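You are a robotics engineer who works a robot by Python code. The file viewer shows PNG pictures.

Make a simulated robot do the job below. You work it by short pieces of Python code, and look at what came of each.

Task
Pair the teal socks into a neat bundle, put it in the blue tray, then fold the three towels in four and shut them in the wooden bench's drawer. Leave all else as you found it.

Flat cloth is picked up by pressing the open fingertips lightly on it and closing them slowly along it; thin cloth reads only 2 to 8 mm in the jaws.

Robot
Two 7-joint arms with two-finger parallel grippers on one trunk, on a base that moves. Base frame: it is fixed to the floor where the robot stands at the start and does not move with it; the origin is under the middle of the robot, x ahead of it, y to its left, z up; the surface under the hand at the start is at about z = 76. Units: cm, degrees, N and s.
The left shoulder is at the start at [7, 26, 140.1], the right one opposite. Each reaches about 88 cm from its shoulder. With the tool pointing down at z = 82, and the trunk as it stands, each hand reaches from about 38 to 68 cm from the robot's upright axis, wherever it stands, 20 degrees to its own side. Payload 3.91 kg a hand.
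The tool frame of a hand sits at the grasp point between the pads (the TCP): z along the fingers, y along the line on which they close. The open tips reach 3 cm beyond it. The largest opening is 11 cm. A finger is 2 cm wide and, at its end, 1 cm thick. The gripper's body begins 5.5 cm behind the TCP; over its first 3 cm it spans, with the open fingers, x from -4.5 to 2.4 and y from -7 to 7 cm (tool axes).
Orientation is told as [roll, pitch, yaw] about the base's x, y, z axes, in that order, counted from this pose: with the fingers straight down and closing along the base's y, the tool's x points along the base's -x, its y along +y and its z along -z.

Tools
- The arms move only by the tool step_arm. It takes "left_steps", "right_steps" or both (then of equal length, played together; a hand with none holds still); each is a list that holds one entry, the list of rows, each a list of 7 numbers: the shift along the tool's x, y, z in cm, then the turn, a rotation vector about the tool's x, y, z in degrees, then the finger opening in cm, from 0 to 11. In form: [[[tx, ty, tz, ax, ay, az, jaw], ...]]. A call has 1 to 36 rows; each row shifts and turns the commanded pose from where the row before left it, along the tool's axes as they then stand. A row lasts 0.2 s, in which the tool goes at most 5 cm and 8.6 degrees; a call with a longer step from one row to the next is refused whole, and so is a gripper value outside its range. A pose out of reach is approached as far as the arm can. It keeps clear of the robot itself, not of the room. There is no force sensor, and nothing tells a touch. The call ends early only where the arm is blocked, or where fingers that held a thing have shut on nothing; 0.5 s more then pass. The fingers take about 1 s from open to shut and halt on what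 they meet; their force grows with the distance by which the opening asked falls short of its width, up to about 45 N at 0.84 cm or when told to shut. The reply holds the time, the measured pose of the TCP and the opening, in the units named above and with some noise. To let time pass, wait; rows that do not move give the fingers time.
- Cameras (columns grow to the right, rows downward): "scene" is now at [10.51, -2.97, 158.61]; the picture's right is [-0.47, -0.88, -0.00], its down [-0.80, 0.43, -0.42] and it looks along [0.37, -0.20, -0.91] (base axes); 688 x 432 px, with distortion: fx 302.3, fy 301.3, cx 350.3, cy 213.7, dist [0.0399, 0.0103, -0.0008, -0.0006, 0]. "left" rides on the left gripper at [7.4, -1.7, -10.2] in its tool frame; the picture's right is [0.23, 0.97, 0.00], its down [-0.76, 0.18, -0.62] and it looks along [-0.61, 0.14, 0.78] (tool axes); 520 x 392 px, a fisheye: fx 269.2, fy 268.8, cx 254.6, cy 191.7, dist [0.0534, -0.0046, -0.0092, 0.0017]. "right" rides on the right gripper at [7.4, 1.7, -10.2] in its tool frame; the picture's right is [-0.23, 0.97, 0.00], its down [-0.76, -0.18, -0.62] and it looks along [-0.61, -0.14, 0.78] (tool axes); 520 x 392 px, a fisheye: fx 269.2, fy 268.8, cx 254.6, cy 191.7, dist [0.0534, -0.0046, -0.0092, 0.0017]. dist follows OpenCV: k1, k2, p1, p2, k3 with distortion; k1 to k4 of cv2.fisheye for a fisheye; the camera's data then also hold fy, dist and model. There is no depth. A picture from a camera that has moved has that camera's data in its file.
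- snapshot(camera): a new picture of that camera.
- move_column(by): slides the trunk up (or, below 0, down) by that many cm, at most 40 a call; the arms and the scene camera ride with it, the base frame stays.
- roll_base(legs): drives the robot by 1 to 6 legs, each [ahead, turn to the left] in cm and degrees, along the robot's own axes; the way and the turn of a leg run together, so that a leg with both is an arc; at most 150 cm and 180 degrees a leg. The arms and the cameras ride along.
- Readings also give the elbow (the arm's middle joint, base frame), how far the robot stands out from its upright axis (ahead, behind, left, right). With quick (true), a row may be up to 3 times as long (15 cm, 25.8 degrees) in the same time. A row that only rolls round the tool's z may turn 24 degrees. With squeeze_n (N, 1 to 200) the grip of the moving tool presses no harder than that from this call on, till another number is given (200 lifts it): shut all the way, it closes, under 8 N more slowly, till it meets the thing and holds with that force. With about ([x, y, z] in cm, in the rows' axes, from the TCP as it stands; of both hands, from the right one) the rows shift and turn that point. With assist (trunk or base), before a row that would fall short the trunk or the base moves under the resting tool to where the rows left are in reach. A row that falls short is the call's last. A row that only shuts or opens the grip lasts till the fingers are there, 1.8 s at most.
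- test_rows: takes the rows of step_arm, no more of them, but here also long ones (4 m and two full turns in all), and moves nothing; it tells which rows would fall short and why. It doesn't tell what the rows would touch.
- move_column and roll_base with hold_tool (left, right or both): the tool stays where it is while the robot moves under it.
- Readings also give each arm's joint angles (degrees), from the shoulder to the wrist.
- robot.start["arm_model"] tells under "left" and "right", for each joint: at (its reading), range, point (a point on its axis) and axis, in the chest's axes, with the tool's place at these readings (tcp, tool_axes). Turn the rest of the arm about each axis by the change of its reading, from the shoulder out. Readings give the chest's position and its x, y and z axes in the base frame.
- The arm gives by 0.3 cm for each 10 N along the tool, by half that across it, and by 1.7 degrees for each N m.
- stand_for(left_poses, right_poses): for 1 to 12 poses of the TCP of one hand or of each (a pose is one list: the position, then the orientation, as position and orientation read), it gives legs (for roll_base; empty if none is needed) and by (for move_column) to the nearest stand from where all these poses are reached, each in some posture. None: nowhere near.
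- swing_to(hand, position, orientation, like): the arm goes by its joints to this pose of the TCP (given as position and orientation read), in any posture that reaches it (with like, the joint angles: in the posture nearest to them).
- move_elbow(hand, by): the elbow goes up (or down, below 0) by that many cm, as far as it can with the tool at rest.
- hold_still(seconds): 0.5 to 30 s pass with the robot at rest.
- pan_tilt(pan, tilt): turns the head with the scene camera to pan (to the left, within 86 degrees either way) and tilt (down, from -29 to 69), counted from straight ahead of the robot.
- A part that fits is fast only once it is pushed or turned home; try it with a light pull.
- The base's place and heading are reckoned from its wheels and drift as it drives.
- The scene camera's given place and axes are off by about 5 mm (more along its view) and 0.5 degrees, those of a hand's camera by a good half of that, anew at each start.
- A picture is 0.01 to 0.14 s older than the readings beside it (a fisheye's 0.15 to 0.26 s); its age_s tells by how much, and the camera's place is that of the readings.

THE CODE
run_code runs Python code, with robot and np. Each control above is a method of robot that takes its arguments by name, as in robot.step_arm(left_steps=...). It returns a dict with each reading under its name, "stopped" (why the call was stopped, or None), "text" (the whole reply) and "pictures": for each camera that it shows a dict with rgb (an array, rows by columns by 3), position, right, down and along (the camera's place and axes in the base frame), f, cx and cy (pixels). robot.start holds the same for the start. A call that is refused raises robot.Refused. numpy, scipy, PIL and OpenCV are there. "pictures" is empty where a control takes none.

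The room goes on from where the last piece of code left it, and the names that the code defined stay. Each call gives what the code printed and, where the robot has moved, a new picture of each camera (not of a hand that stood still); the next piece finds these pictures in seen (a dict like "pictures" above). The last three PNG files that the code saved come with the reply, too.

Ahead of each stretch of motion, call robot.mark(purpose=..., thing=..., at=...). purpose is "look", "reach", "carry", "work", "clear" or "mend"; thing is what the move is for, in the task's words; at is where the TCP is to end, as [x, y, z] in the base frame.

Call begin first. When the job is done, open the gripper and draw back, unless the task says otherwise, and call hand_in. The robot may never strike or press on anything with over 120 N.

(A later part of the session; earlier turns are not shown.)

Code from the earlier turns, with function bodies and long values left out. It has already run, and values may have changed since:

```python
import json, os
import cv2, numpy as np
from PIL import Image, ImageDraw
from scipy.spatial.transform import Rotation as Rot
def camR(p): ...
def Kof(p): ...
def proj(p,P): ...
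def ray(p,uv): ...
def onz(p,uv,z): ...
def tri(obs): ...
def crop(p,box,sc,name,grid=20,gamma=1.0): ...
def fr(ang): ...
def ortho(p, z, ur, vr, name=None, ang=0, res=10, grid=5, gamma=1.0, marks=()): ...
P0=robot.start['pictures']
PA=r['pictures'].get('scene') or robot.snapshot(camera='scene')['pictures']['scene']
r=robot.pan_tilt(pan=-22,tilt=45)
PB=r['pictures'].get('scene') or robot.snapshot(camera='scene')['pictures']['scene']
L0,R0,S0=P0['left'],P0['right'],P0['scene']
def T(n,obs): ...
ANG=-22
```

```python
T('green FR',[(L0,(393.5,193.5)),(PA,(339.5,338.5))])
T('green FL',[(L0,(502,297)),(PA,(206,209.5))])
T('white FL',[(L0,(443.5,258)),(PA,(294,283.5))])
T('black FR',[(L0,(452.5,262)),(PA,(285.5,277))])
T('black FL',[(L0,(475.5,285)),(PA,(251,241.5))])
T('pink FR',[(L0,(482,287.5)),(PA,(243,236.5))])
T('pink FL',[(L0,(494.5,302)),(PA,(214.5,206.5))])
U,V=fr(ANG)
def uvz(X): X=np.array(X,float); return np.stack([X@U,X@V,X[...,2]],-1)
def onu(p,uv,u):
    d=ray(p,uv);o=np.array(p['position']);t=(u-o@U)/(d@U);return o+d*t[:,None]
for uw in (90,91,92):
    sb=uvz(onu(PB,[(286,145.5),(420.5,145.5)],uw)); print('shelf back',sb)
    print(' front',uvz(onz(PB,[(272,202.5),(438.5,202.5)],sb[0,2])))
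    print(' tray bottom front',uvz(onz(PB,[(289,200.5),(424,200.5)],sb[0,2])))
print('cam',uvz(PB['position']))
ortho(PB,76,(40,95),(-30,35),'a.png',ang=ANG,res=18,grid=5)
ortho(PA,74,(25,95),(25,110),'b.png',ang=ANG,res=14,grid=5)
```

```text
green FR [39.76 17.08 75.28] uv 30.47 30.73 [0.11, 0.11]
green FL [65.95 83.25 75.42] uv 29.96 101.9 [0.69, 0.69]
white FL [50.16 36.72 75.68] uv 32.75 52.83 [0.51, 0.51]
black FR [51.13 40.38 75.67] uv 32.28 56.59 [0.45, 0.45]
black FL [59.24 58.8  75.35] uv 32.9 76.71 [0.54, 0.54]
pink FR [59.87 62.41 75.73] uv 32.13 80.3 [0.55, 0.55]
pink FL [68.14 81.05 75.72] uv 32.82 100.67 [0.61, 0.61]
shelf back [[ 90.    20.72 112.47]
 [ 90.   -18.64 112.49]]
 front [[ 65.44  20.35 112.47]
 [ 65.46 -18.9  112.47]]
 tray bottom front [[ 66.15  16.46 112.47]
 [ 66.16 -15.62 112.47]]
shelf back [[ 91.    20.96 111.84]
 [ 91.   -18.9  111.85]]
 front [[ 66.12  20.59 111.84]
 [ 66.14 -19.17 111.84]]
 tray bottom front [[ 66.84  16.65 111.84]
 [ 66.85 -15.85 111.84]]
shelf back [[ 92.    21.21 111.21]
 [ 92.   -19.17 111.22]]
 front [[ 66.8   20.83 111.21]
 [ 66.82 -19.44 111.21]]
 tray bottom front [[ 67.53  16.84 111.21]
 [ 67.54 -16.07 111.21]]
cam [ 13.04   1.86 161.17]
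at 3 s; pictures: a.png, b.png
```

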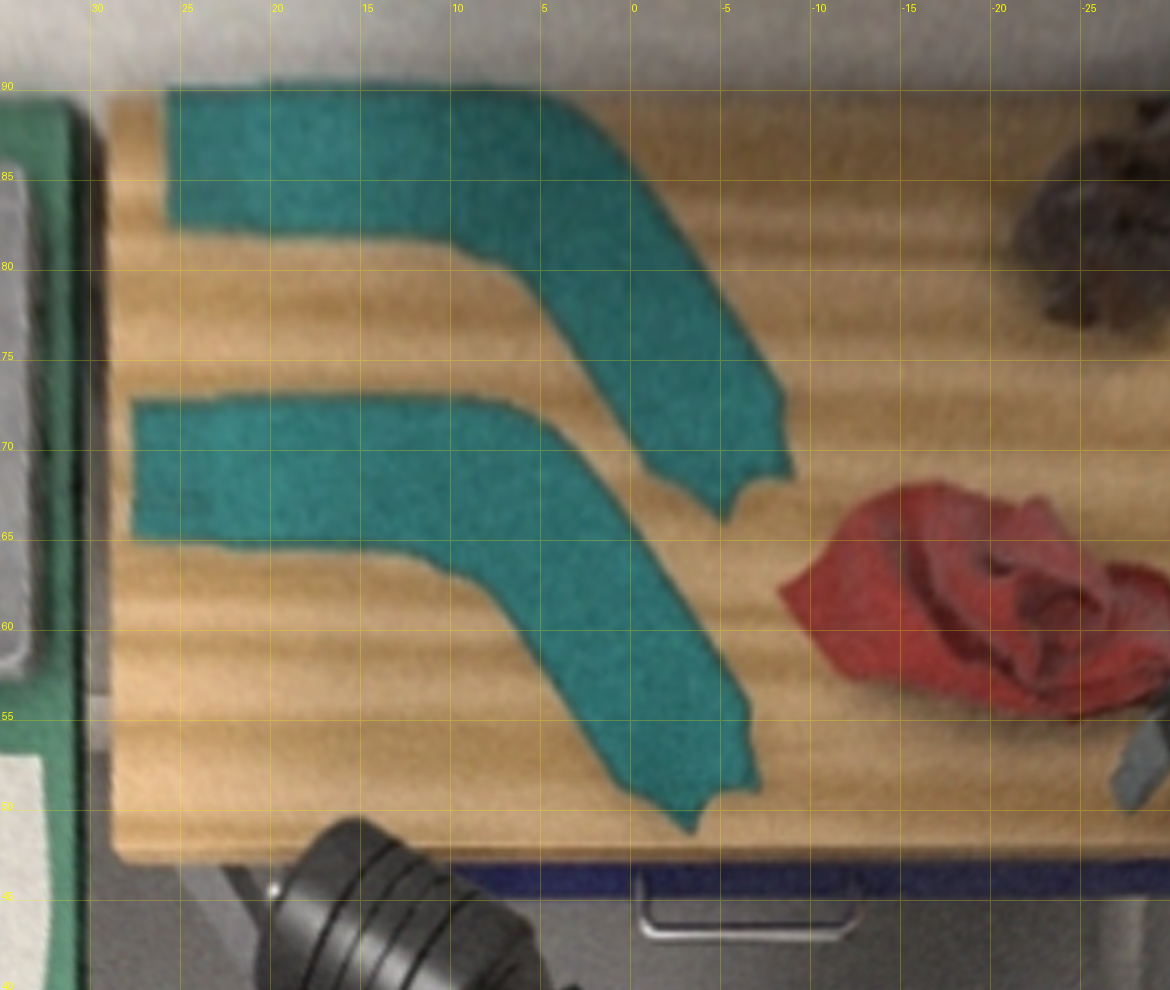

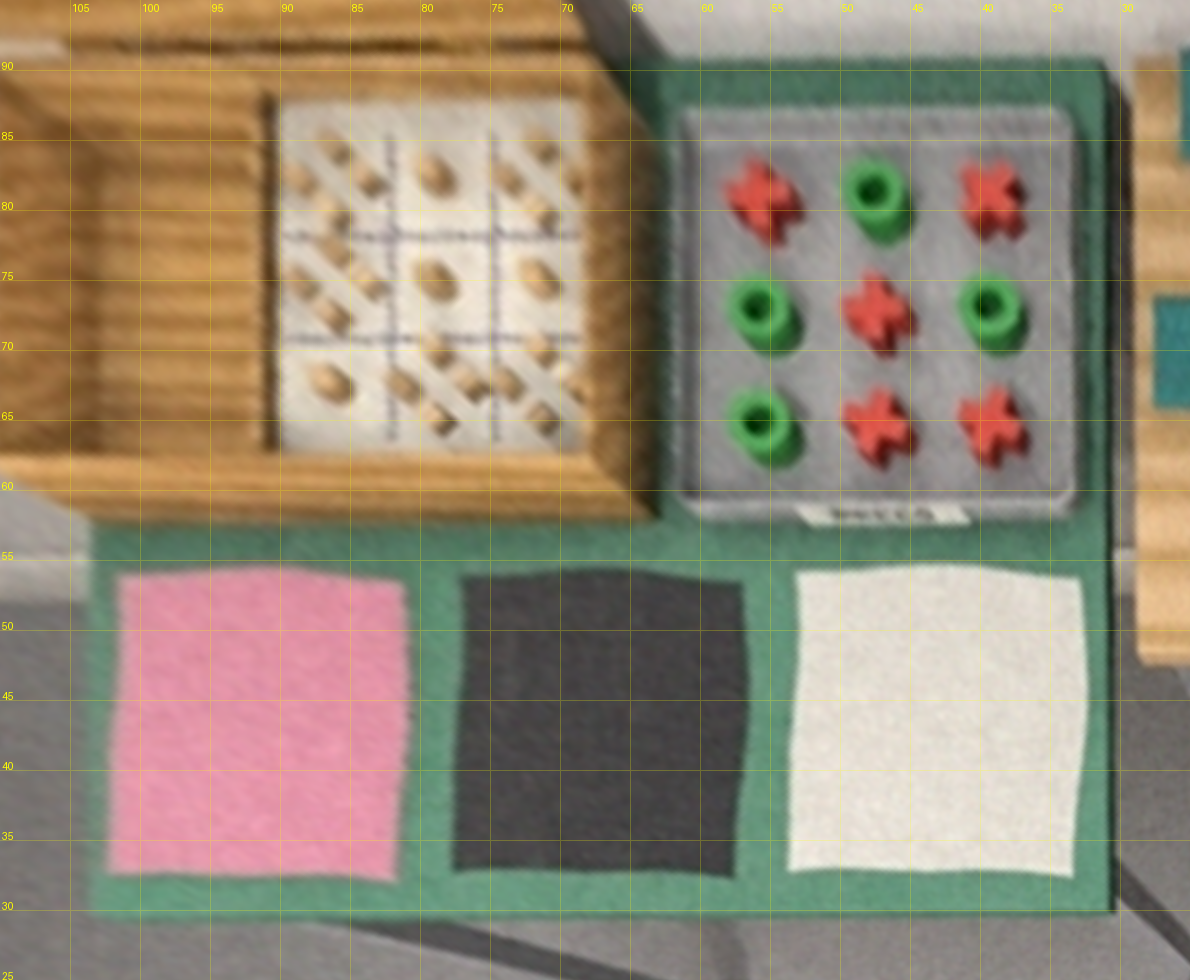

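```python
print('feet L0',uvz(onz(L0,[(301,74),(259,100),(403,163),(66,81),(95,6),(214,161),(227,169)],0)))
print('feet R0',uvz(onz(R0,[(199,33),(423,35),(394,70)],0)))
print('feet PA',uvz(onz(PA,[(261,301)],0)), uvz(onz(PB,[(459,404)],0)))
for z in (5,15,25,35):
    X=onz(L0,[(225,2),(260,24),(298,30),(340,20),(370,1)],z); print(z,np.hypot(X[:,0],X[:,1]))
AM=robot.start['arm_model']
def fk(hand,q):
    m=AM[hand]; R=np.eye(3); t=np.zeros(3); pts=[];axs=[]
    for i in range(7):
        p=R@np.array(m['point'][i])+t; a=R@np.array(m['axis'][i]); a/=np.linalg.norm(a)
        pts.append(p);axs.append(a)
        Ri=Rot.from_rotvec(a*np.radians(q[i]-m['at'][i])).as_matrix()
        R=Ri@R; t=Ri@(t-p)+p
    return R@np.array(m['tcp'])+t, R@np.array(m['tool_axes']).T, np.array(pts), np.array(axs)
for h in ('left','right'):
    p,Rm,pts,axs=fk(h,AM[h]['at']); print(h,np.linalg.norm(np.diff(pts,axis=0),axis=1))
# overlay joints
im=Image.fromarray(PA['rgb']).resize((688*3,432*3),Image.BICUBIC); d=ImageDraw.Draw(im)
p,Rm,pts,axs=fk('left',AM['left']['at']); C=np.array([0,0,140.07])
for i in (3,4,5,6):
    for s_ in (-6,-3,0,3,6):
        x,y=(proj(PA,pts[i]+C+axs[i]*s_)[0]+.5)*3; d.ellipse([x-3,y-3,x+3,y+3],fill=['red','lime','cyan','yellow'][i-3])
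im.crop((700,900,1500,1296)).resize((1600,792)).save('a.png')
im=Image.fromarray(PB['rgb']).resize((688*3,432*3),Image.BICUBIC); d=ImageDraw.Draw(im)
p,Rm,pts,axs=fk('right',AM['right']['at'])
for i in (3,4,5,6):
    for s_ in (-6,-3,0,3,6):
        x,y=(proj(PB,pts[i]+C+axs[i]*s_)[0]+.5)*3; d.ellipse([x-3,y-3,x+3,y+3],fill=['red','lime','cyan','yellow'][i-3])
im.crop((1250,700,1800,1296)).resize((1100,1192)).save('b.png')
```

```text
feet L0 [[ 34.03  32.     0.  ]
 [ 51.75  25.47   0.  ]
 [ 34.24  98.24   0.  ]
 [ 86.75 -49.19   0.  ]
 [ 52.23 -47.92   0.  ]
 [ 85.87  25.49   0.  ]
 [ 86.19  32.49   0.  ]]
feet R0 [[ 53.09 -48.95   0.  ]
 [ 35.13  31.83   0.  ]
 [ 52.15  24.52   0.  ]]
feet PA [[31.82 97.94  0.  ]] [[ 50.98 -47.71   0.  ]]
5 [28.64 29.27 29.77 30.64 32.52]
15 [28.09 28.77 28.86 28.77 29.49]
25 [27.58 28.27 28.02 27.1  26.72]
35 [27.09 27.78 27.26 25.67 24.33]
left [ 7.24 11.35 26.67 23.41  7.76  5.5 ]
right [ 7.23 11.35 26.67 23.41  7.75  5.5 ]
at 3 s; pictures: a.png, b.png
```

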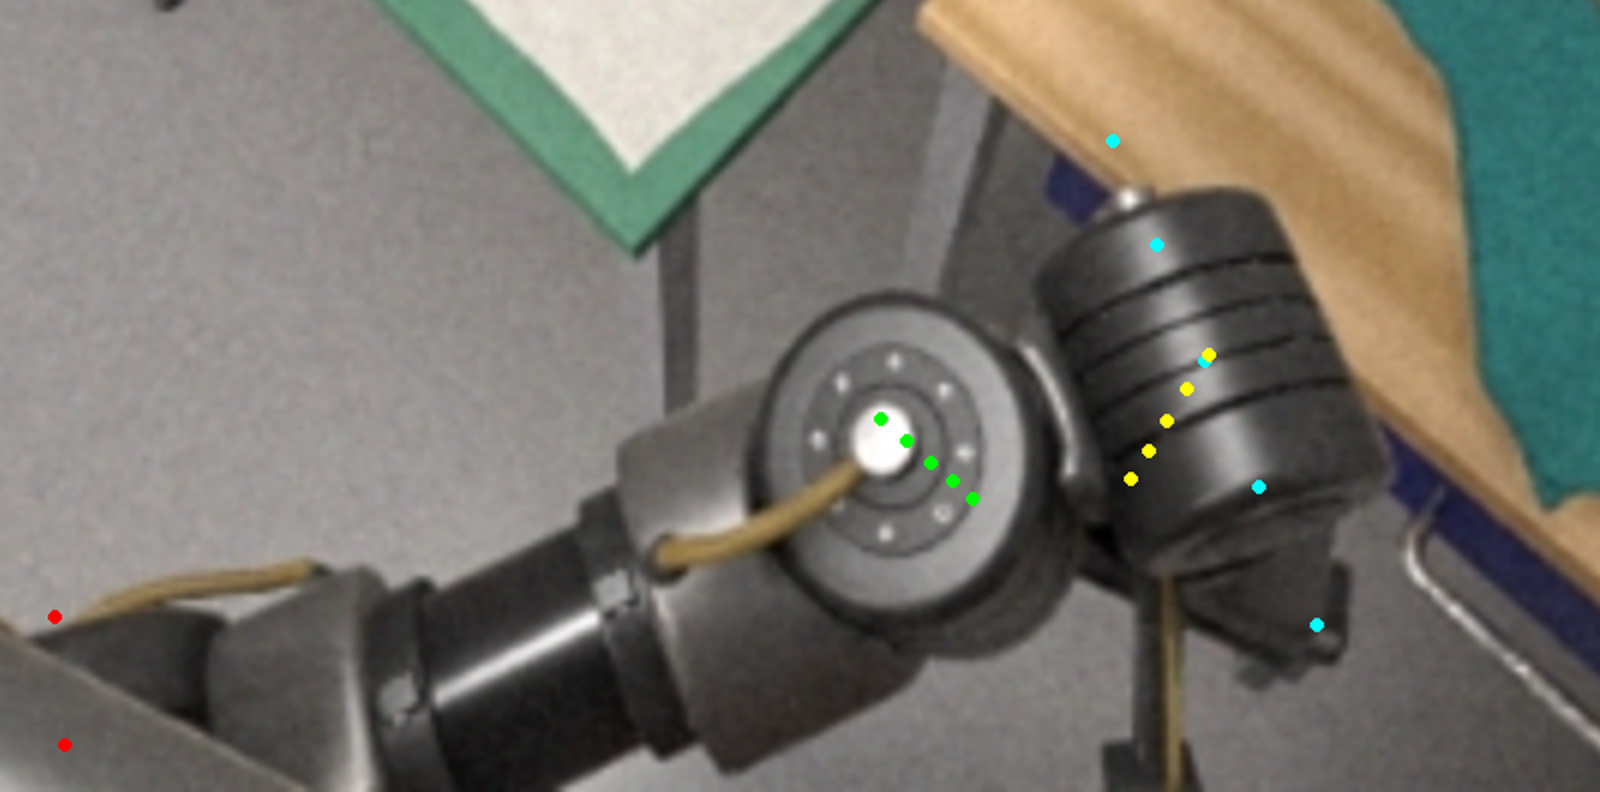

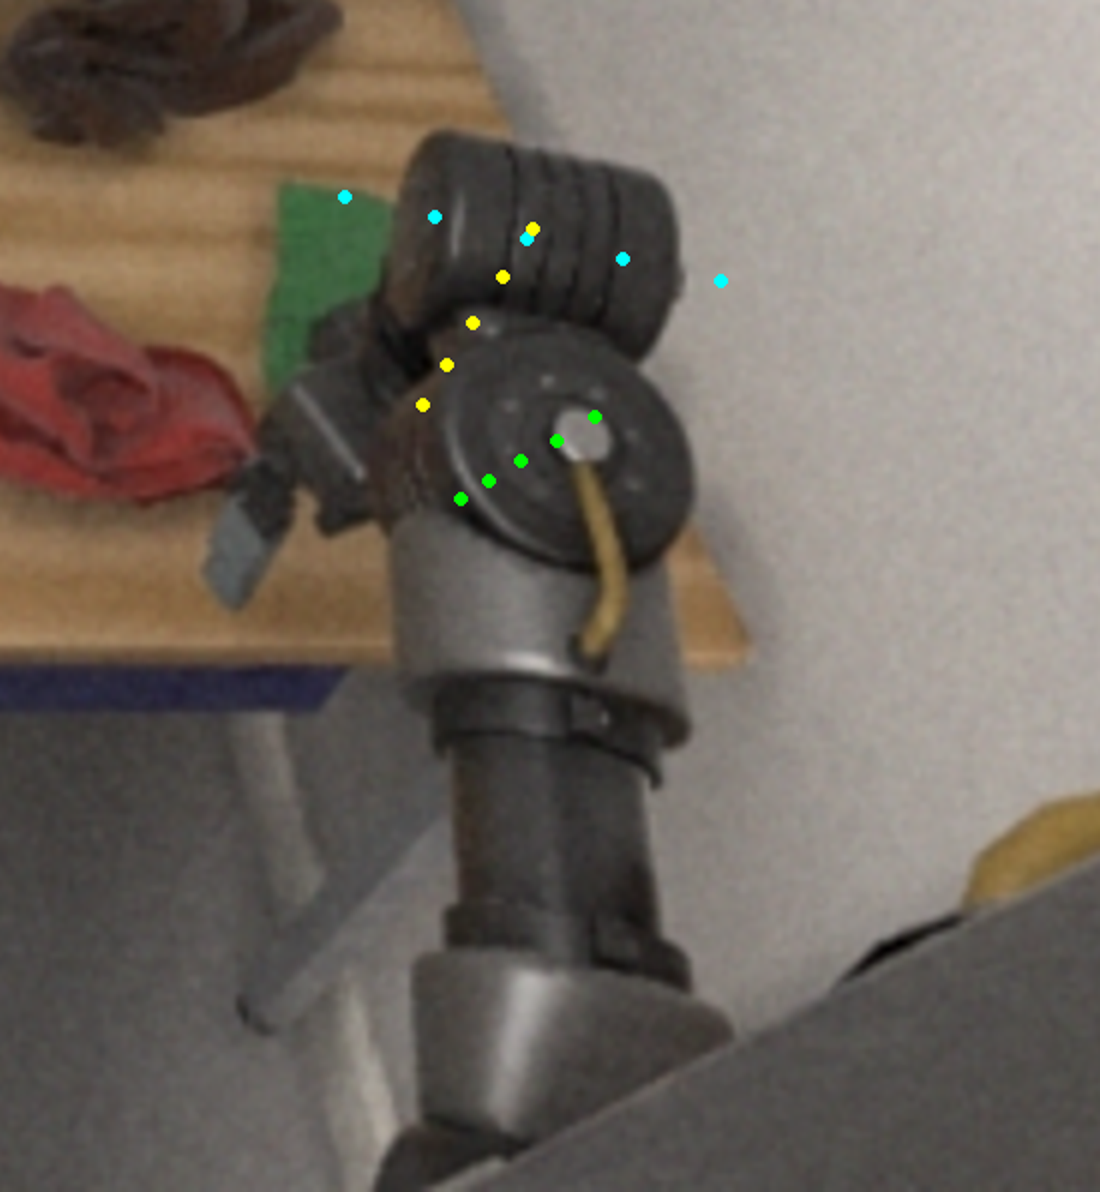

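```python
RD=np.diag([-1.,1,-1])
def Rof(rpy): return Rot.from_euler('xyz',rpy,degrees=True).as_matrix()@RD
def rpyof(R): return Rot.from_matrix(R@RD.T).as_euler('xyz',degrees=True)
def tool_plane_y(p,uv,tcp,R,y):
    d=ray(p,uv)@R; o=(np.array(p['position'])-tcp)@R; t=(y-o[1])/d[:,1]; return o+d*t[:,None]
crop(R0,(330,90,450,220),7,'a.png',grid=10,gamma=.7); crop(R0,(80,140,200,260),7,'b.png',grid=10,gamma=.7)
tc=np.array(robot.start['right_position'])
print(tool_plane_y(R0,[(354,114),(354,142),(388,201),(405,198)],tc,RD,5.5))
print(tool_plane_y(R0,[(160,155),(172,178),(149,242),(125,245)],tc,RD,-5.5))
tc=np.array(robot.start['left_position'])
print(tool_plane_y(L0,[(160,117),(159,146),(125,208),(103,204)],tc,RD,-5.5))
print(tool_plane_y(L0,[(343,167),(336,183),(360,248)],tc,RD,5.5))
print('skirting',uvz(onz(L0,[(232,180),(251,189),(165,142),(280,207),(320,229)],0)), uvz(onz(R0,[(190,5),(186,60)],0)))
print('PA skirting',uvz(onz(PA,[(216,150),(255,180)],0)))
```

```text
[[ 1.42  5.5   2.3 ]
 [-0.35  5.5   2.5 ]
 [-0.43  5.5  -2.42]
 [ 0.88  5.5  -3.76]]
[[ 1.04 -5.5   2.99]
 [-0.75 -5.5   3.08]
 [-0.87 -5.5  -2.08]
 [ 0.53 -5.5  -3.47]]
[[ 0.98 -5.5   3.  ]
 [-0.91 -5.5   3.08]
 [-0.94 -5.5  -2.26]
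 [ 0.86 -5.5  -4.  ]]
[[ 0.09  5.5   3.2 ]
 [-1.09  5.5   3.09]
 [-1.09  5.5  -2.22]]
skirting [[90.08 37.62  0.  ]
 [89.36 47.82  0.  ]
 [89.57  2.71  0.  ]
 [90.39 66.24  0.  ]
 [90.43 94.72  0.  ]] [[ 43.47 -52.99   0.  ]
 [ 63.34 -52.9    0.  ]]
PA skirting [[ 87.47 243.95   0.  ]
 [ 88.31 186.96   0.  ]]
at 3 s; pictures: a.png, b.png
```

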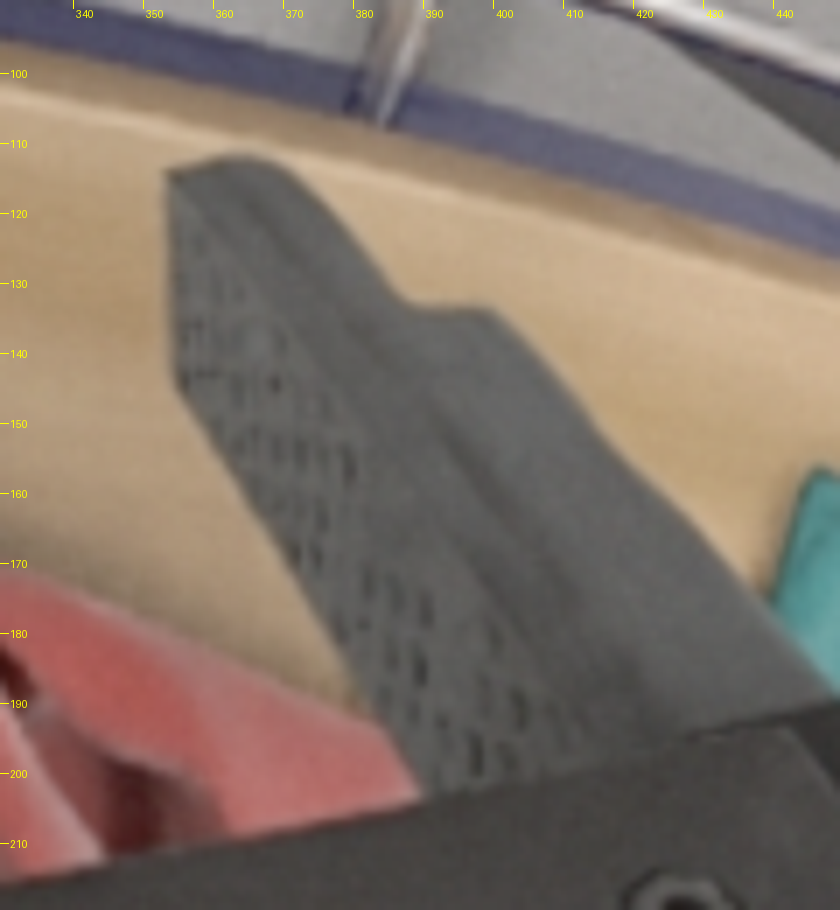

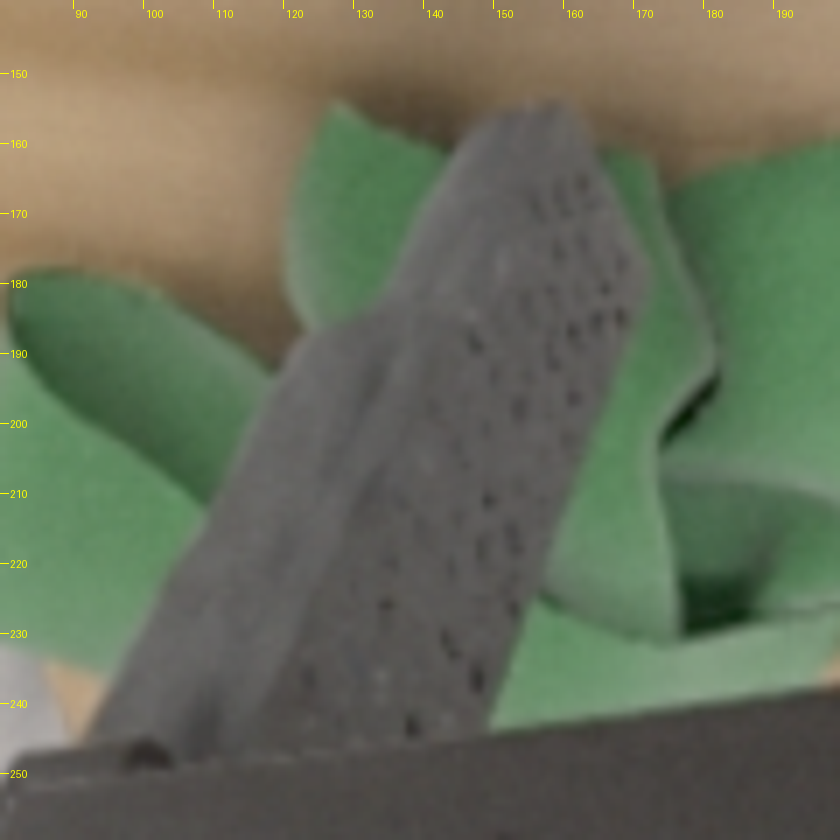

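```python
from scipy.optimize import least_squares
from scipy.interpolate import PchipInterpolator
from scipy.spatial.transform import Slerp
def W(u,v,z): return u*U+v*V+np.array([0,0,z])
def Rz(a): return Rot.from_euler('z',a,degrees=True).as_matrix()
def ori(yaw=0,tilt=0,roll=0,lean=None):
    # yaw from the furniture's axis; tilt>0: fingers point forward (about closing axis); roll>0: fingers point to tool +y ; lean=(fwd,left) extra in furniture axes
    R=Rz(ANG+yaw)@Rot.from_euler('y',-tilt,degrees=True).as_matrix()@Rot.from_euler('x',roll,degrees=True).as_matrix()@RD
    if lean is not None: R=Rot.from_rotvec(np.radians(-lean[0]*V+lean[1]*U)).as_matrix()@R
    return R
def tip(u,v,z,R): return W(u,v,z)-3*R[:,2]
def ik(hand,p,R,chest,head,q0):
    Rb=Rz(head); pc=Rb.T@(p-chest); Rc=Rb.T@R; rg=np.array(AM[hand]['range']); q0=np.clip(q0,rg[:,0]+3,rg[:,1]-3)
    def f(q):
        a,b,_,_=fk(hand,q); return np.r_[a-pc,30*Rot.from_matrix(b@Rc.T).as_rotvec(),0.003*(q-q0)]
    s=least_squares(f,q0,bounds=(rg[:,0]+2,rg[:,1]-2)); pts=fk(hand,s.x)[2]@Rb.T+chest
    return s.x,np.linalg.norm(s.fun[:6]),pts
for bu,bv,cz in ((18,0,128),(18,2,130),(16,2,128)):
    print('stand',bu,bv,cz); ch=W(bu,bv,cz)
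    for h,poses in (('left',[(85.5,22.5,76,ori(0,12)),(76,23,89,ori(0,12)),(68.2,24.4,76,ori(0,12)),(60,0,80,ori(0,0))]),('right',[(71.5,-4,76,ori(0,0)),(62,-3,89,ori(0,20)),(54.2,-2.1,76,ori(0,0))])):
        q=np.array(robot.start[h+'_joint angles'])*[1,1,0,1,1,1,0]
        for u,v,z,R in poses:
            q,e,pts=ik(h,tip(u,v,z,R),R,ch,ANG,q); print(' ',h,(u,v,z),q.round(0),round(e,2),'elbow',uvz(pts[3]).round(0),'j5',uvz(pts[4]).round(0),'j6',uvz(pts[5]).round(0))
```

```text
stand 18 0 128
  left (85.5, 22.5, 76) [ 36.  -2.  -4.  56.  -0. -80.   4.] 0.0 elbow [50. 25. 99.] j5 [73. 23. 97.] j6 [81. 23. 98.]
  left (76, 23, 89) [  26.   -1.   -4.   99.   -0. -113.    4.] 0.0 elbow [44. 25. 95.] j5 [ 65.  24. 106.] j6 [ 71.  23. 111.]
  left (68.2, 24.4, 76) [  8.   0.  -3. 100.  -1. -96.   3.] 0.0 elbow [33. 26. 91.] j5 [56. 25. 95.] j6 [64. 24. 98.]
  left (60, 0, 80) [  14.  -10.  -36.   96.    0. -113.   37.] 0.06 elbow [36. 18. 93.] j5 [54.  4. 99.] j6 [ 60.   0. 102.]
  right (71.5, -4, 76) [ 26. -11. -25.  71.   8. -99.  19.] 0.0 elbow [ 43. -17.  96.] j5 [64. -7. 97.] j6 [71. -4. 98.]
  right (62, -3, 89) [  18.    2.  -47.  117.    0. -113.   47.] 0.98 elbow [ 39. -25.  93.] j5 [ 51.  -8. 104.] j6 [ 54.  -3. 109.]
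  right (54.2, -2.1, 76) [   6.   -4.  -40.  102.    2. -109.   38.] 0.0 elbow [ 31. -22.  91.] j5 [48. -7. 95.] j6 [54. -2. 98.]
stand 18 2 130
  left (85.5, 22.5, 76) [ 37.  -3.  -6.  51.   1. -76.   6.] 0.0 elbow [ 50.  26. 102.] j5 [73. 23. 98.] j6 [81. 23. 98.]
  left (76, 23, 89) [  25.   -1.   -7.   97.    1. -110.    6.] 0.0 elbow [44. 27. 97.] j5 [ 65.  24. 106.] j6 [ 71.  23. 111.]
  left (68.2, 24.4, 76) [  8.   1.  -7.  97.   1. -92.   6.] 0.0 elbow [33. 28. 93.] j5 [56. 25. 96.] j6 [64. 24. 98.]
  left (60, 0, 80) [  15.  -10.  -39.   91.    4. -109.   36.] 0.0 elbow [37. 19. 95.] j5 [54.  4. 99.] j6 [ 60.   0. 102.]
  right (71.5, -4, 76) [ 24. -10. -23.  70.   8. -97.  17.] 0.0 elbow [ 43. -16.  97.] j5 [64. -6. 97.] j6 [71. -4. 98.]
  right (62, -3, 89) [  17.    4.  -46.  117.    1. -112.   45.] 0.0 elbow [ 38. -24.  94.] j5 [ 51.  -8. 105.] j6 [ 54.  -3. 110.]
  right (54.2, -2.1, 76) [   4.   -2.  -38.  102.    3. -106.   36.] 0.0 elbow [ 30. -21.  93.] j5 [48. -6. 96.] j6 [54. -2. 98.]
stand 16 2 128
  left (85.5, 22.5, 76) [ 41.  -3.  -5.  47.   1. -76.   5.] 0.0 elbow [ 50.  26. 102.] j5 [73. 23. 98.] j6 [81. 23. 98.]
  left (76, 23, 89) [  29.   -2.   -7.   94.    1. -111.    6.] 0.0 elbow [44. 27. 96.] j5 [ 65.  24. 106.] j6 [ 71.  23. 111.]
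  left (68.2, 24.4, 76) [ 11.   0.  -6.  96.   1. -95.   6.] 0.0 elbow [33. 28. 91.] j5 [56. 25. 95.] j6 [64. 24. 98.]
  left (60, 0, 80) [  17.  -12.  -37.   90.    4. -111.   35.] 0.0 elbow [36. 18. 94.] j5 [54.  4. 99.] j6 [ 60.   0. 102.]
  right (71.5, -4, 76) [ 28. -11. -22.  68.   8. -98.  16.] 0.0 elbow [ 43. -16.  97.] j5 [64. -6. 97.] j6 [71. -4. 98.]
  right (62, -3, 89) [  18.    2.  -42.  116.    0. -113.   42.] 0.49 elbow [ 37. -23.  93.] j5 [ 51.  -8. 105.] j6 [ 54.  -3. 109.]
  right (54.2, -2.1, 76) [   6.   -4.  -36.  102.    2. -109.   34.] 0.0 elbow [ 30. -20.  91.] j5 [48. -6. 95.] j6 [54. -2. 98.]
at 3 s; pictures: none, as the robot has not moved
```

```python
last=dict(robot.start); cmd={}
def meas(h,r=None):
    r=r or last; return np.array(r[h+'_position'],float),Rof(r[h+'_orientation'])
def sync(hs=('left','right')):
    for h in hs:
        p,R=meas(h); cmd[h]=[p,R,cmd[h][2] if h in cmd else last[h+'_width']]
sync()
def tipof(p,R): return uvz(p+3*R[:,2])
def show(r=None):
    r=r or last
    print('t',r['t'],'stopped',r['stopped'],'base',r['robot x, y, heading'],'chest',r['chest position'][2])
    for h in ('left','right'):
        p,R=meas(h,r); print(' ',h,'tip',tipof(p,R),'cmd',tipof(*cmd[h][:2]),'rpy',rpyof(Rz(-ANG)@R).round(1),'w',r[h+'_width'],'q',r[h+'_joint angles'],'elb',uvz(r[h+'_elbow']).round(0))
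def path(h,wps,start=None):
    # wps: (nrows,(u,v,z) of the fingertips or None,R or None,jaw or None)
    p0,R0_,j0=start or cmd[h]; ts=[0];Ps=[tipof(p0,R0_)];Rs=[R0_];Js=[j0]
    for n,P,R,j in wps:
        ts.append(ts[-1]+n);Ps.append(Ps[-1] if P is None else np.array(P,float));Rs.append(Rs[-1] if R is None else R);Js.append(Js[-1] if j is None else j)
    tp=[-1]+ts+[ts[-1]+1]; pad=lambda a:np.array([a[0]]+list(a)+[a[-1]])
    t=np.arange(1,ts[-1]+1); P=PchipInterpolator(tp,pad(Ps))(t); J=np.interp(t,ts,Js)
    cum=np.r_[0,np.cumsum([Rot.from_matrix(a.T@b).magnitude()+1e-7 for a,b in zip(Rs[:-1],Rs[1:])])]
    c=np.clip(0.5*PchipInterpolator(tp,pad(cum))(t)+0.5*np.interp(t,ts,cum),0,cum[-1]); RR=Slerp(cum,Rot.from_matrix(np.array(Rs)))(c).as_matrix()
    return [[tip(*P[i],RR[i]),RR[i],float(J[i])] for i in range(len(t))]
def rows_of(st,poses):
    p,R,_=st; out=[]
    for q,S,j in poses:
        out.append([float(x) for x in np.r_[R.T@(q-p),np.degrees(Rot.from_matrix(R.T@S).as_rotvec()),j]]); p,R=q,S
    return out
def mk(left,right):
    pl={h:(path(h,w) if len(w[0])==4 else w) for h,w in (('left',left),('right',right)) if w}
    n=max(len(v) for v in pl.values())
    for h in pl: pl[h]=pl[h]+[pl[h][-1]]*(n-len(pl[h]))
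    return pl,n
def test(left=None,right=None):
    pl,n=mk(left,right); kw={h+'_steps':[rows_of(cmd[h],v)] for h,v in pl.items()}
    for k,v in kw.items():
        a=np.array(v[0]); print(k,n,'max step',np.linalg.norm(a[:,:3],axis=1).max().round(2),np.linalg.norm(a[:,3:6],axis=1).max().round(2))
    if n>36: kw={k:[v[0][:36]] for k,v in kw.items()}
    r=robot.test_rows(**kw); print(r['text'][:900]); return r
def go(left=None,right=None,quiet=False,**kw):
    global last
    pl,n=mk(left,right)
    for h,v in pl.items():
        a=np.array(rows_of(cmd[h],v)); assert np.linalg.norm(a[:,:3],axis=1).max()<=4.99 and np.linalg.norm(a[:,3:6],axis=1).max()<=8.55,(h,np.linalg.norm(a[:,:3],axis=1).max(),np.linalg.norm(a[:,3:6],axis=1).max())
    for i in range(0,n,36):
        last=robot.step_arm(**{h+'_steps':[rows_of(cmd[h],v[i:i+36])] for h,v in pl.items()},**kw)
        for h,v in pl.items(): cmd[h]=list(v[i:i+36][-1])
        if last['stopped']:
            print('STOPPED',last['text']); break
    if not quiet: show()
    return last
def snap(c='scene'): return robot.snapshot(camera=c)['pictures'][c]
def mark(purpose,thing,P=None,R=None):
    at=W(*P)+np.array([0,0,3]) if R is None else tip(*P,R)
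    robot.mark(purpose=purpose,thing=thing,at=[round(float(x),1) for x in at])
RL=ori(22,12); RR_=ori(22,0)
wl=[(13,tipof(np.array([43,23,92.]),RL),RL,4.0)]; wr=[(13,tipof(np.array([38,-10,92.]),RR_),RR_,4.0)]
test(wl,wr)
```

```text
left_steps 13 max step 3.35 1.15
right_steps 13 max step 4.21 0.0
right hand would fall short: row 3, 4, 5, 6, 7, 8, 9, 10, 11, 12 (row 3: the arm would meet the robot's body; short by 2.6 cm and 0.0 degrees; the last pose is in reach with the trunk moved by -15.0 cm; with assist the robot looks for a place from which the rows are in reach)
at 3 s; pictures: scene
```

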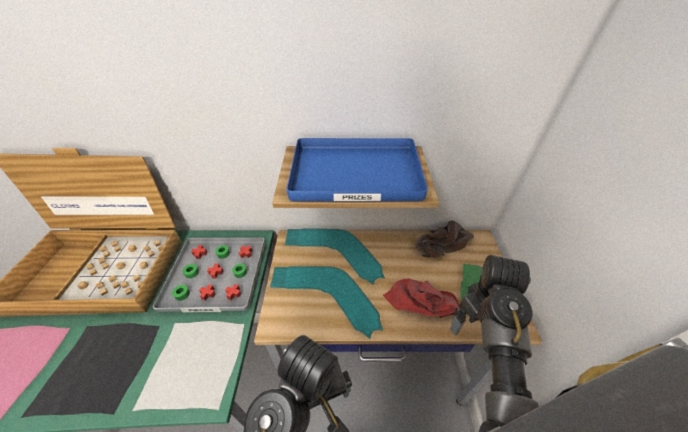

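```python
for tgt in ([42,-12,92],[44,-16,91],[42,-20,91],[45,-10,90]):
    print(tgt); wr=[(13,tipof(np.array(tgt,float),RR_),RR_,4.0)]
    r=test(wl,wr)
print({k:v for k,v in r.items() if k!='text'})
```

```text
[42, -12, 92]
left_steps 13 max step 3.35 1.15
right_steps 13 max step 4.06 0.0
right hand would fall short: row 3, 4, 5, 6, 7, 8, 9, 10, 11, 12 (row 3: the arm would meet the robot's body; short by 2.5 cm and 0.0 degrees; another posture of the arm reaches the last pose; with assist the robot looks for a place from which the rows are in reach)
[44, -16, 91]
left_steps 13 max step 3.35 1.15
right_steps 13 max step 3.67 0.0
right hand would fall short: row 3, 4, 5, 6, 7, 8, 9, 10, 11, 12 (row 3: the arm would meet the robot's body; short by 2.3 cm and 0.0 degrees; another posture of the arm reaches the last pose; with assist the robot looks for a place from which the rows are in reach)
[42, -20, 91]
left_steps 13 max step 3.35 1.15
right_steps 13 max step 3.16 0.0
right hand would fall short: row 3, 4, 5, 6, 7, 8, 9, 10, 11, 13 (row 3: the arm would meet the robot's body; short by 1.8 cm and 0.0 degrees; another posture of the arm reaches the last pose; with assist the robot looks for a place from which the rows are in reach)
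[45, -10, 90]
left_steps 13 max step 3.35 1.15
right_steps 13 max step 4.35 0.0
right hand would fall short: row 3, 4, 5, 6, 7, 8, 9, 10, 11, 12 (row 3: the arm would meet the robot's body; short by 2.6 cm and 0.0 degrees; another posture of the arm reaches the last pose; with assist the robot looks for a place from which the rows are in reach)
{'stopped': None, 'right hand would fall short': "row 3, 4, 5, 6, 7, 8, 9, 10, 11, 12 (row 3: the arm would meet the robot's body; short by 2.6 cm and 0.0 degrees; another posture of the arm reaches the last pose; with assist the robot looks for a place from which the rows are in reach)", 'pictures': {}}
at 3 s; pictures: scene
```

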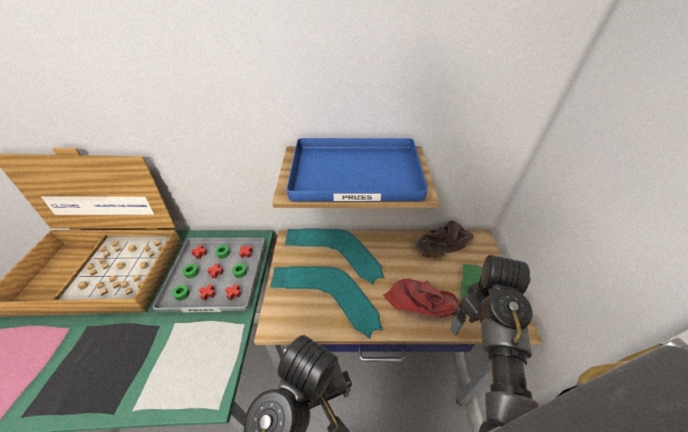

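```python
print(np.array(rows_of(cmd['right'],path('right',wr)))[:5])
for nm,row in (('left',[0,3,0]),('fwd',[-2,0,0]),('fwd-left',[-1.5,2.5,0]),('up',[0,0,-1]),('still',[0,0,0])):
    for j in (11,4):
        print(nm,j,robot.test_rows(right_steps=[[row+[0,0,0,j]]*10])['text'])
print(robot.test_rows(right_steps=[rows_of(cmd['right'],path('right',wr))])['text'])
print(robot.test_rows(left_steps=[rows_of(cmd['left'],path('left',wl))])['text'])
```

```text
[[-0.18  0.61 -0.02  0.    0.    0.   10.46]
 [-0.5   1.7  -0.06  0.    0.    0.    9.92]
 [-0.76  2.59 -0.09  0.    0.    0.    9.38]
 [-0.96  3.28 -0.12  0.    0.    0.    8.85]
 [-1.11  3.78 -0.14  0.    0.    0.    8.31]]
left 11 right hand would fall short: row 2, 3, 4, 5, 6, 7, 8, 9, 10 (row 2: the arm would meet the robot's body; short by 3.0 cm and 0.0 degrees; another posture of the arm reaches the last pose; with assist the robot looks for a place from which the rows are in reach)
left 4 right hand would fall short: row 2, 3, 4, 5, 6, 7, 8, 9, 10 (row 2: the arm would meet the robot's body; short by 3.0 cm and 0.0 degrees; another posture of the arm reaches the last pose; with assist the robot looks for a place from which the rows are in reach)
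fwd 11 every row is in reach
fwd 4 every row is in reach
fwd-left 11 right hand would fall short: row 2, 3, 4, 5, 6, 7, 8, 9, 10 (row 2: the arm would meet the robot's body; short by 1.9 cm and 0.0 degrees; another posture of the arm reaches the last pose; with assist the robot looks for a place from which the rows are in reach)
fwd-left 4 right hand would fall short: row 2, 3, 4, 5, 6, 7, 8, 9, 10 (row 2: the arm would meet the robot's body; short by 1.9 cm and 0.0 degrees; another posture of the arm reaches the last pose; with assist the robot looks for a place from which the rows are in reach)
up 11 right hand would fall short: row 3, 4, 5, 6, 7, 8, 9, 10 (row 3: the arm would meet the robot's body; short by 1.0 cm and 0.0 degrees; another posture of the arm reaches the last pose; with assist the robot looks for a place from which the rows are in reach)
up 4 right hand would fall short: row 3, 4, 5, 6, 7, 8, 9, 10 (row 3: the arm would meet the robot's body; short by 1.0 cm and 0.0 degrees; another posture of the arm reaches the last pose; with assist the robot looks for a place from which the rows are in reach)
still 11 every row is in reach
still 4 every row is in reach
right hand would fall short: row 3, 4, 5, 6, 7, 8, 9, 10, 11, 12 (row 3: the arm would meet the robot's body; short by 2.6 cm and 0.0 degrees; another posture of the arm reaches the last pose; with assist the robot looks for a place from which the rows are in reach)
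every row is in reach
at 3 s; pictures: scene
```

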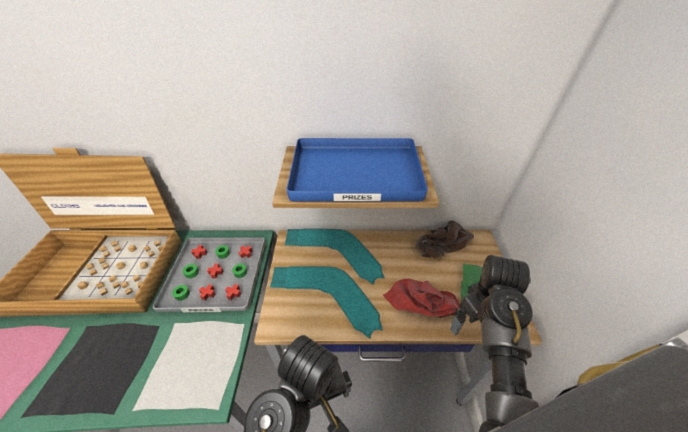

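```python
for tgt,tl in (([38,-6,87],0),([38,-6,88],10),([38,-6,88],15),([40,-6,87.5],12)):
    RR_=ori(22,tl)
    wl=[(15,tipof(np.array([43,23,88.]),RL),RL,4.0)]
    print(tgt,tl); wr=[(15,tipof(np.array(tgt,float),RR_),RR_,4.0)]
    r=test(wl,wr)
for bu,bv,cz in ((20,0,134),(19,0,134),(19,1,132)):
    print('stand',bu,bv,cz); ch=W(bu,bv,cz)
    for h,poses in (('left',[(85.5,22.5,76,ori(0,15)),(80,23,82,ori(0,15)),(68.2,24.4,76,ori(0,15)),(60,0,80,ori(0,0))]),('right',[(71.5,-4,76,ori(0,10)),(66,-3,82,ori(0,10)),(54.2,-2.1,76,ori(0,10))])):
        q=np.array(robot.start[h+'_joint angles'])*[1,1,0,1,1,1,0]
        for u,v,z,R in poses:
            q,e,pts=ik(h,tip(u,v,z,R),R,ch,ANG,q); print(' ',h,(u,v,z),q.round(0),round(e,2),'elbow',uvz(pts[3]).round(0),'j5',uvz(pts[4]).round(0),'j6',uvz(pts[5]).round(0))
```

```text
[38, -6, 87] 0
left_steps 15 max step 2.91 1.0
right_steps 15 max step 4.04 0.0
right hand would fall short: row 3, 4, 5, 6, 7, 8, 9, 10, 11, 12, 13, 14, 15 (row 3: the arm would meet the robot's body; short by 2.1 cm and 0.0 degrees; the last pose is in reach with the trunk moved by -20.0 cm; with assist the robot looks for a place from which the rows are in reach)
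[38, -6, 88] 10
left_steps 15 max step 2.91 1.0
right_steps 15 max step 4.04 0.83
right hand would fall short: row 4, 5, 6, 7, 8, 9, 10, 11, 12, 13, 14 (row 4: the arm would meet the robot's body; short by 1.0 cm and 0.0 degrees; the last pose is in reach with the trunk moved by -20.0 cm; with assist the robot looks for a place from which the rows are in reach)
[38, -6, 88] 15
left_steps 15 max step 2.91 1.0
right_steps 15 max step 4.04 1.25
right hand would fall short: row 5, 6, 7, 8, 9, 10, 11, 12, 13, 14 (row 5: the arm would meet the robot's body; short by 3.4 cm and 1.0 degrees; the last pose is in reach with the trunk moved by -20.0 cm; with assist the robot looks for a place from which the rows are in reach)
[40, -6, 87.5] 12
left_steps 15 max step 2.91 1.0
right_steps 15 max step 4.06 1.0
right hand would fall short: row 5, 6, 7, 8, 9, 10, 11, 12, 13, 14 (row 5: the arm would meet the robot's body; short by 3.4 cm and 1.0 degrees; the last pose is in reach with the trunk moved by -20.0 cm; with assist the robot looks for a place from which the rows are in reach)
stand 20 0 134
  left (85.5, 22.5, 76) [ 31.  -2.  -4.  53.   1. -69.   4.] 0.0 elbow [ 49.  25. 103.] j5 [72. 23. 98.] j6 [80. 23. 97.]
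  left (80, 23, 82) [ 21.  -1.  -5.  81.   1. -87.   4.] 0.0 elbow [ 43.  25. 100.] j5 [ 67.  24. 102.] j6 [ 74.  23. 103.]
  left (68.2, 24.4, 76) [  2.   1.  -4.  95.   1. -82.   3.] 0.0 elbow [31. 26. 96.] j5 [55. 25. 96.] j6 [63. 24. 97.]
  left (60, 0, 80) [  10.   -7.  -40.   91.    5. -104.   35.] 0.0 elbow [36. 19. 98.] j5 [ 54.   4. 100.] j6 [ 60.   0. 102.]
  right (71.5, -4, 76) [ 18.  -7. -34.  73.  15. -84.  19.] 0.0 elbow [ 41. -19.  99.] j5 [60. -7. 97.] j6 [68. -4. 98.]
  right (66, -3, 82) [ 15.  -2. -44.  93.  17. -99.  27.] 0.0 elbow [ 39. -23.  98.] j5 [ 56.  -6. 101.] j6 [ 62.  -3. 104.]
  right (54.2, -2.1, 76) [  7.   7. -62.  99.  22. -92.  40.] 0.0 elbow [ 33. -28.  97.] j5 [45. -7. 96.] j6 [50. -2. 98.]
stand 19 0 134
  left (85.5, 22.5, 76) [ 34.  -2.  -4.  49.   1. -68.   4.] 0.0 elbow [ 50.  25. 104.] j5 [72. 23. 98.] j6 [80. 23. 97.]
  left (80, 23, 82) [ 23.  -1.  -5.  79.   1. -86.   4.] 0.0 elbow [ 43.  25. 100.] j5 [ 67.  23. 102.] j6 [ 74.  23. 103.]
  left (68.2, 24.4, 76) [  4.   1.  -4.  94.   1. -82.   3.] 0.0 elbow [31. 26. 96.] j5 [55. 25. 96.] j6 [63. 24. 97.]
  left (60, 0, 80) [  11.   -8.  -39.   89.    6. -103.   34.] 0.0 elbow [36. 19. 98.] j5 [ 54.   4. 100.] j6 [ 60.   0. 102.]
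  right (71.5, -4, 76) [ 19.  -8. -32.  71.  15. -83.  18.] 0.0 elbow [ 41. -19. 100.] j5 [60. -6. 97.] j6 [68. -4. 98.]
  right (66, -3, 82) [ 16.  -2. -43.  91.  17. -98.  26.] 0.0 elbow [ 39. -22.  98.] j5 [ 56.  -6. 101.] j6 [ 62.  -3. 104.]
  right (54.2, -2.1, 76) [  8.   6. -60.  98.  22. -92.  38.] 0.0 elbow [ 33. -27.  97.] j5 [44. -7. 96.] j6 [50. -2. 98.]
stand 19 1 132
  left (85.5, 22.5, 76) [ 33.  -2.  -5.  54.   1. -72.   5.] 0.0 elbow [ 49.  25. 102.] j5 [72. 23. 98.] j6 [80. 23. 97.]
  left (80, 23, 82) [ 23.  -1.  -6.  81.   1. -90.   5.] 0.0 elbow [44. 26. 98.] j5 [ 67.  24. 101.] j6 [ 74.  23. 103.]
  left (68.2, 24.4, 76) [  4.   1.  -6.  97.   1. -86.   5.] 0.0 elbow [32. 27. 94.] j5 [55. 25. 96.] j6 [63. 24. 97.]
  left (60, 0, 80) [  13.   -9.  -40.   91.    5. -106.   35.] 0.0 elbow [36. 19. 96.] j5 [ 54.   4. 100.] j6 [ 60.   0. 102.]
  right (71.5, -4, 76) [ 19.  -6. -32.  76.  13. -87.  19.] 0.0 elbow [ 41. -19.  97.] j5 [60. -7. 97.] j6 [68. -4. 98.]
  right (66, -3, 82) [  16.   -2.  -41.   96.   15. -102.   27.] 0.0 elbow [ 39. -22.  96.] j5 [ 56.  -6. 101.] j6 [ 62.  -3. 104.]
  right (54.2, -2.1, 76) [  8.   7. -58. 103.  18. -96.  41.] 0.0 elbow [ 33. -27.  95.] j5 [45. -7. 96.] j6 [50. -2. 98.]
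at 3 s; pictures: scene
```

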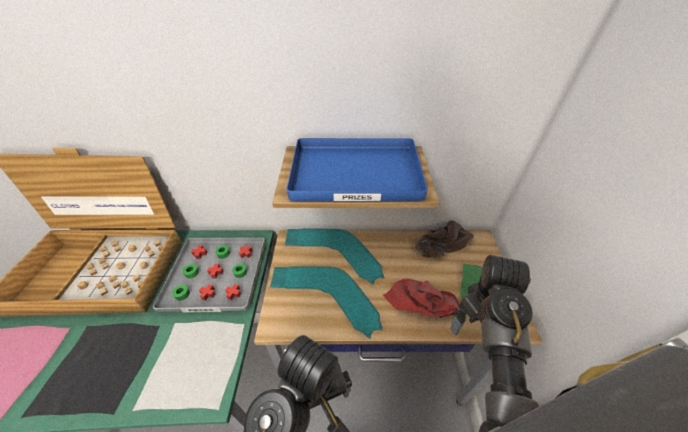

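```python
import re
def firstbad(txt):
    m=re.search(r'row (\d+)',txt); return int(m.group(1)) if m and 'short' in txt else None
q0=np.array(last['right_joint angles']); ch=np.array(last['chest position'])
def pose_q(h,q):
    p,R,_,_=fk(h,q); Rb=Rz(0); return [p+ch,R,11.0]
for q6 in (-105.8,-102,-98,-94,-90):
    qs=[np.r_[q0[:5],q0[5]+(q6-q0[5])*k/3,q0[6]] for k in (1,2,3)]+[np.r_[q0[:5],q6,q0[6]+4*k] for k in range(1,30)]
    t=robot.test_rows(right_steps=[rows_of(pose_q('right',q0),[pose_q('right',q) for q in qs])])['text']; b=firstbad(t)
    print(q6,None if b is None else qs[b-1][5:],t[:160])
```

```text
-105.8 [-105.8  -34.1] right hand would fall short: row 4, 5, 6, 7, 8, 9, 10, 11, 12, 13, 14, 15, 16, 17, 18, 19, 20, 21, 22, 23, 24, 25, 26, 27, 28, 29, 30, 31, 32 (row 4: the arm wo
-102 [-102.   -18.1] right hand would fall short: row 8, 9, 10, 11, 12, 13, 14, 15, 16, 17, 18, 19, 20, 21, 22, 23, 24, 25, 26, 27, 28, 29, 30, 31, 32 (row 8: the arm would meet the
-98 None every row is in reach
-94 None every row is in reach
-90 None every row is in reach
at 3 s; pictures: scene
```

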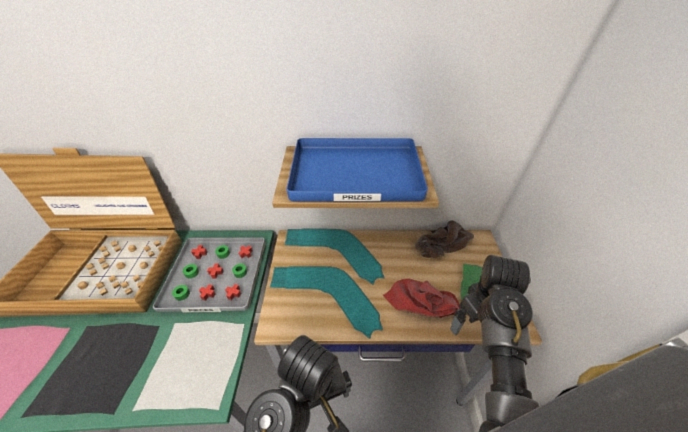

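```python
RR_=ori(22,14)
wl=[(15,tipof(np.array([43,23,88.]),RL),RL,4.0)]
wr=[(4,tipof(np.array([38.5,-40,88.]),ori(22,12)),ori(22,12),9.0),(11,tipof(np.array([40,-6,88.]),RR_),RR_,4.0)]
r=test(wl,wr)
if 'short' not in r['text']:
    mark('reach','teal socks',(71.5,-4,76))
    go(wl,wr)
    last=robot.roll_base(legs=[[0,-22.1],[19.2,0]]); sync(); show(); print(last['text'])
```

```text
left_steps 15 max step 2.91 1.0
right_steps 15 max step 4.2 3.55
every row is in reach
t 6.5 stopped None base [-0.19, 0.06, 0.1] chest 140.07
  left tip [31.79 37.62 85.02] cmd [31.83 37.67 85.07] rpy [ -0.2 -11.9  22.1] w 4.0 q [-2.5, 0.6, -4.0, 106.5, -7.4, -92.0, 11.5] elb [ -2.  27. 102.]
  right tip [40.04  9.72 85.06] cmd [40.01  9.69 85.09] rpy [  0.1 -13.9  21.9] w 4.0 q [8.4, 7.4, -49.7, 101.8, 13.4, -92.7, 36.8] elb [ 24. -21. 103.]
t 9.8 stopped None base [17.9, -7.43, -22.4] chest 140.07
  left tip [62.66 22.92 85.1 ] cmd [62.66 22.92 85.1 ] rpy [ -0.1 -12.   -0. ] w 4.0 q [-2.5, 0.7, -4.0, 106.5, -7.3, -92.0, 11.5] elb [ 28.  26. 102.]
  right tip [59.8  -6.06 85.12] cmd [59.8  -6.06 85.12] rpy [ -0.1 -14.1  -0.1] w 4.0 q [8.6, 7.6, -50.2, 101.9, 13.5, -92.7, 37.2] elb [ 34. -29. 103.]
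t: 9.8
left_position: [66.11, -1.98, 88.03]
left_orientation: [-0.1, -12.0, -22.0]
left_width: 4.0
left_joint angles: [-2.5, 0.7, -4.0, 106.5, -7.3, -92.0, 11.5]
left_elbow: [35.4, 13.9, 102.1]
right_position: [52.5, -27.74, 88.03]
right_orientation: [-0.1, -14.1, -22.1]
right_width: 4.0
right_joint angles: [8.6, 7.6, -50.2, 101.9, 13.5, -92.7, 37.2]
right_elbow: [20.5, -39.3, 103.0]
trunk travel left (down, up): [-91.1, 2.9]
robot x, y, heading: [17.9, -7.43, -22.4]
stands out: [46.0, 28.0, 32.0, 36.0]
chest position: [17.6, -7.14, 140.07]
chest axes: [[0.9268, -0.3756, 0.0012], [0.3756, 0.9268, -0.0001], [-0.001, 0.0005, 1.0]]
head pan, tilt: [-22.0, 45.0]
at 10 s; pictures: scene, right, left
```

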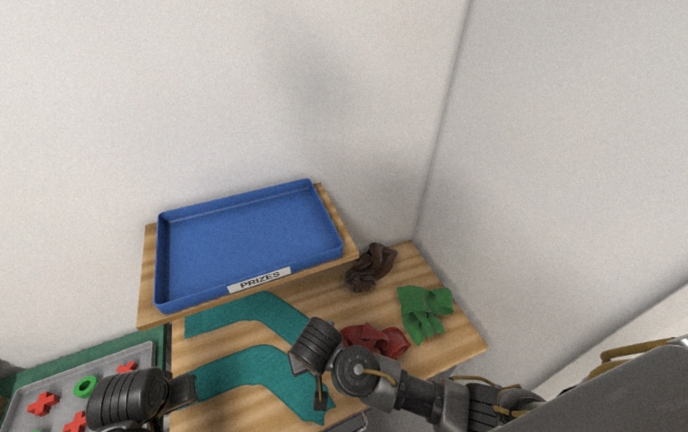

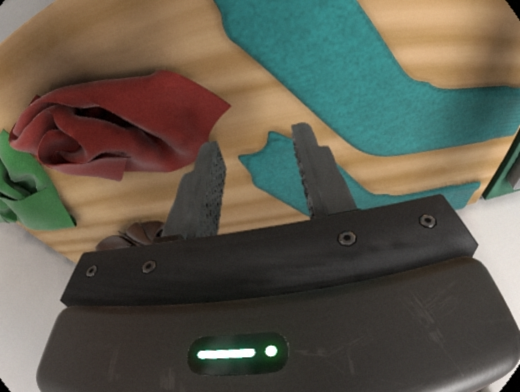

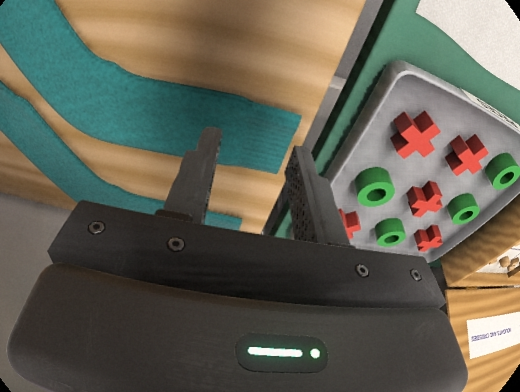

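```python
PC=seen['scene']; RC=seen['right']; LC=seen['left']
mark('look','teal socks',(59.8,-6,85))
last=robot.pan_tilt(pan=8,tilt=62); PD=last['pictures'].get('scene') or snap()
mark('reach','teal socks',(71.5,-4,76))
last=robot.move_column(by=-5); sync(); show()
PE=snap(); RE=snap('right'); LE=snap('left')
crop(PC,(120,160,400,350),5,'a.png',grid=10)
ortho(PE,76,(40,95),(-30,35),'b.png',ang=ANG,res=18,grid=5)
a=ortho(LE,76,(45,95),(-15,35),'c1.png',ang=ANG,res=16,grid=5); b=ortho(RE,76,(45,95),(-15,35),'c2.png',ang=ANG,res=16,grid=5)
def side(names,out):
    ims=[Image.open(n) for n in names]; o=Image.new('RGB',(sum(i.width for i in ims),max(i.height for i in ims))); x=0
    for i,n in zip(ims,names): o.paste(i,(x,0)); x+=i.width; os.remove(n)
    o.save(out)
side(['c1.png','c2.png'],'c.png')
```

```text
t 12.4 stopped None base [17.9, -7.43, -22.4] chest 135.07
  left tip [62.77 22.92 80.06] cmd [62.77 22.92 80.06] rpy [ -0.1 -12.   -0. ] w 4.0 q [-2.5, 0.7, -4.3, 106.5, -6.4, -92.1, 10.9] elb [28. 26. 97.]
  right tip [59.91 -6.08 80.12] cmd [59.91 -6.08 80.12] rpy [ -0.1 -14.1  -0.1] w 4.0 q [8.7, 7.6, -50.4, 101.9, 14.1, -92.8, 36.8] elb [ 34. -29.  98.]
at 12 s; pictures: scene, right, left, a.png, b.png, c.png
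```

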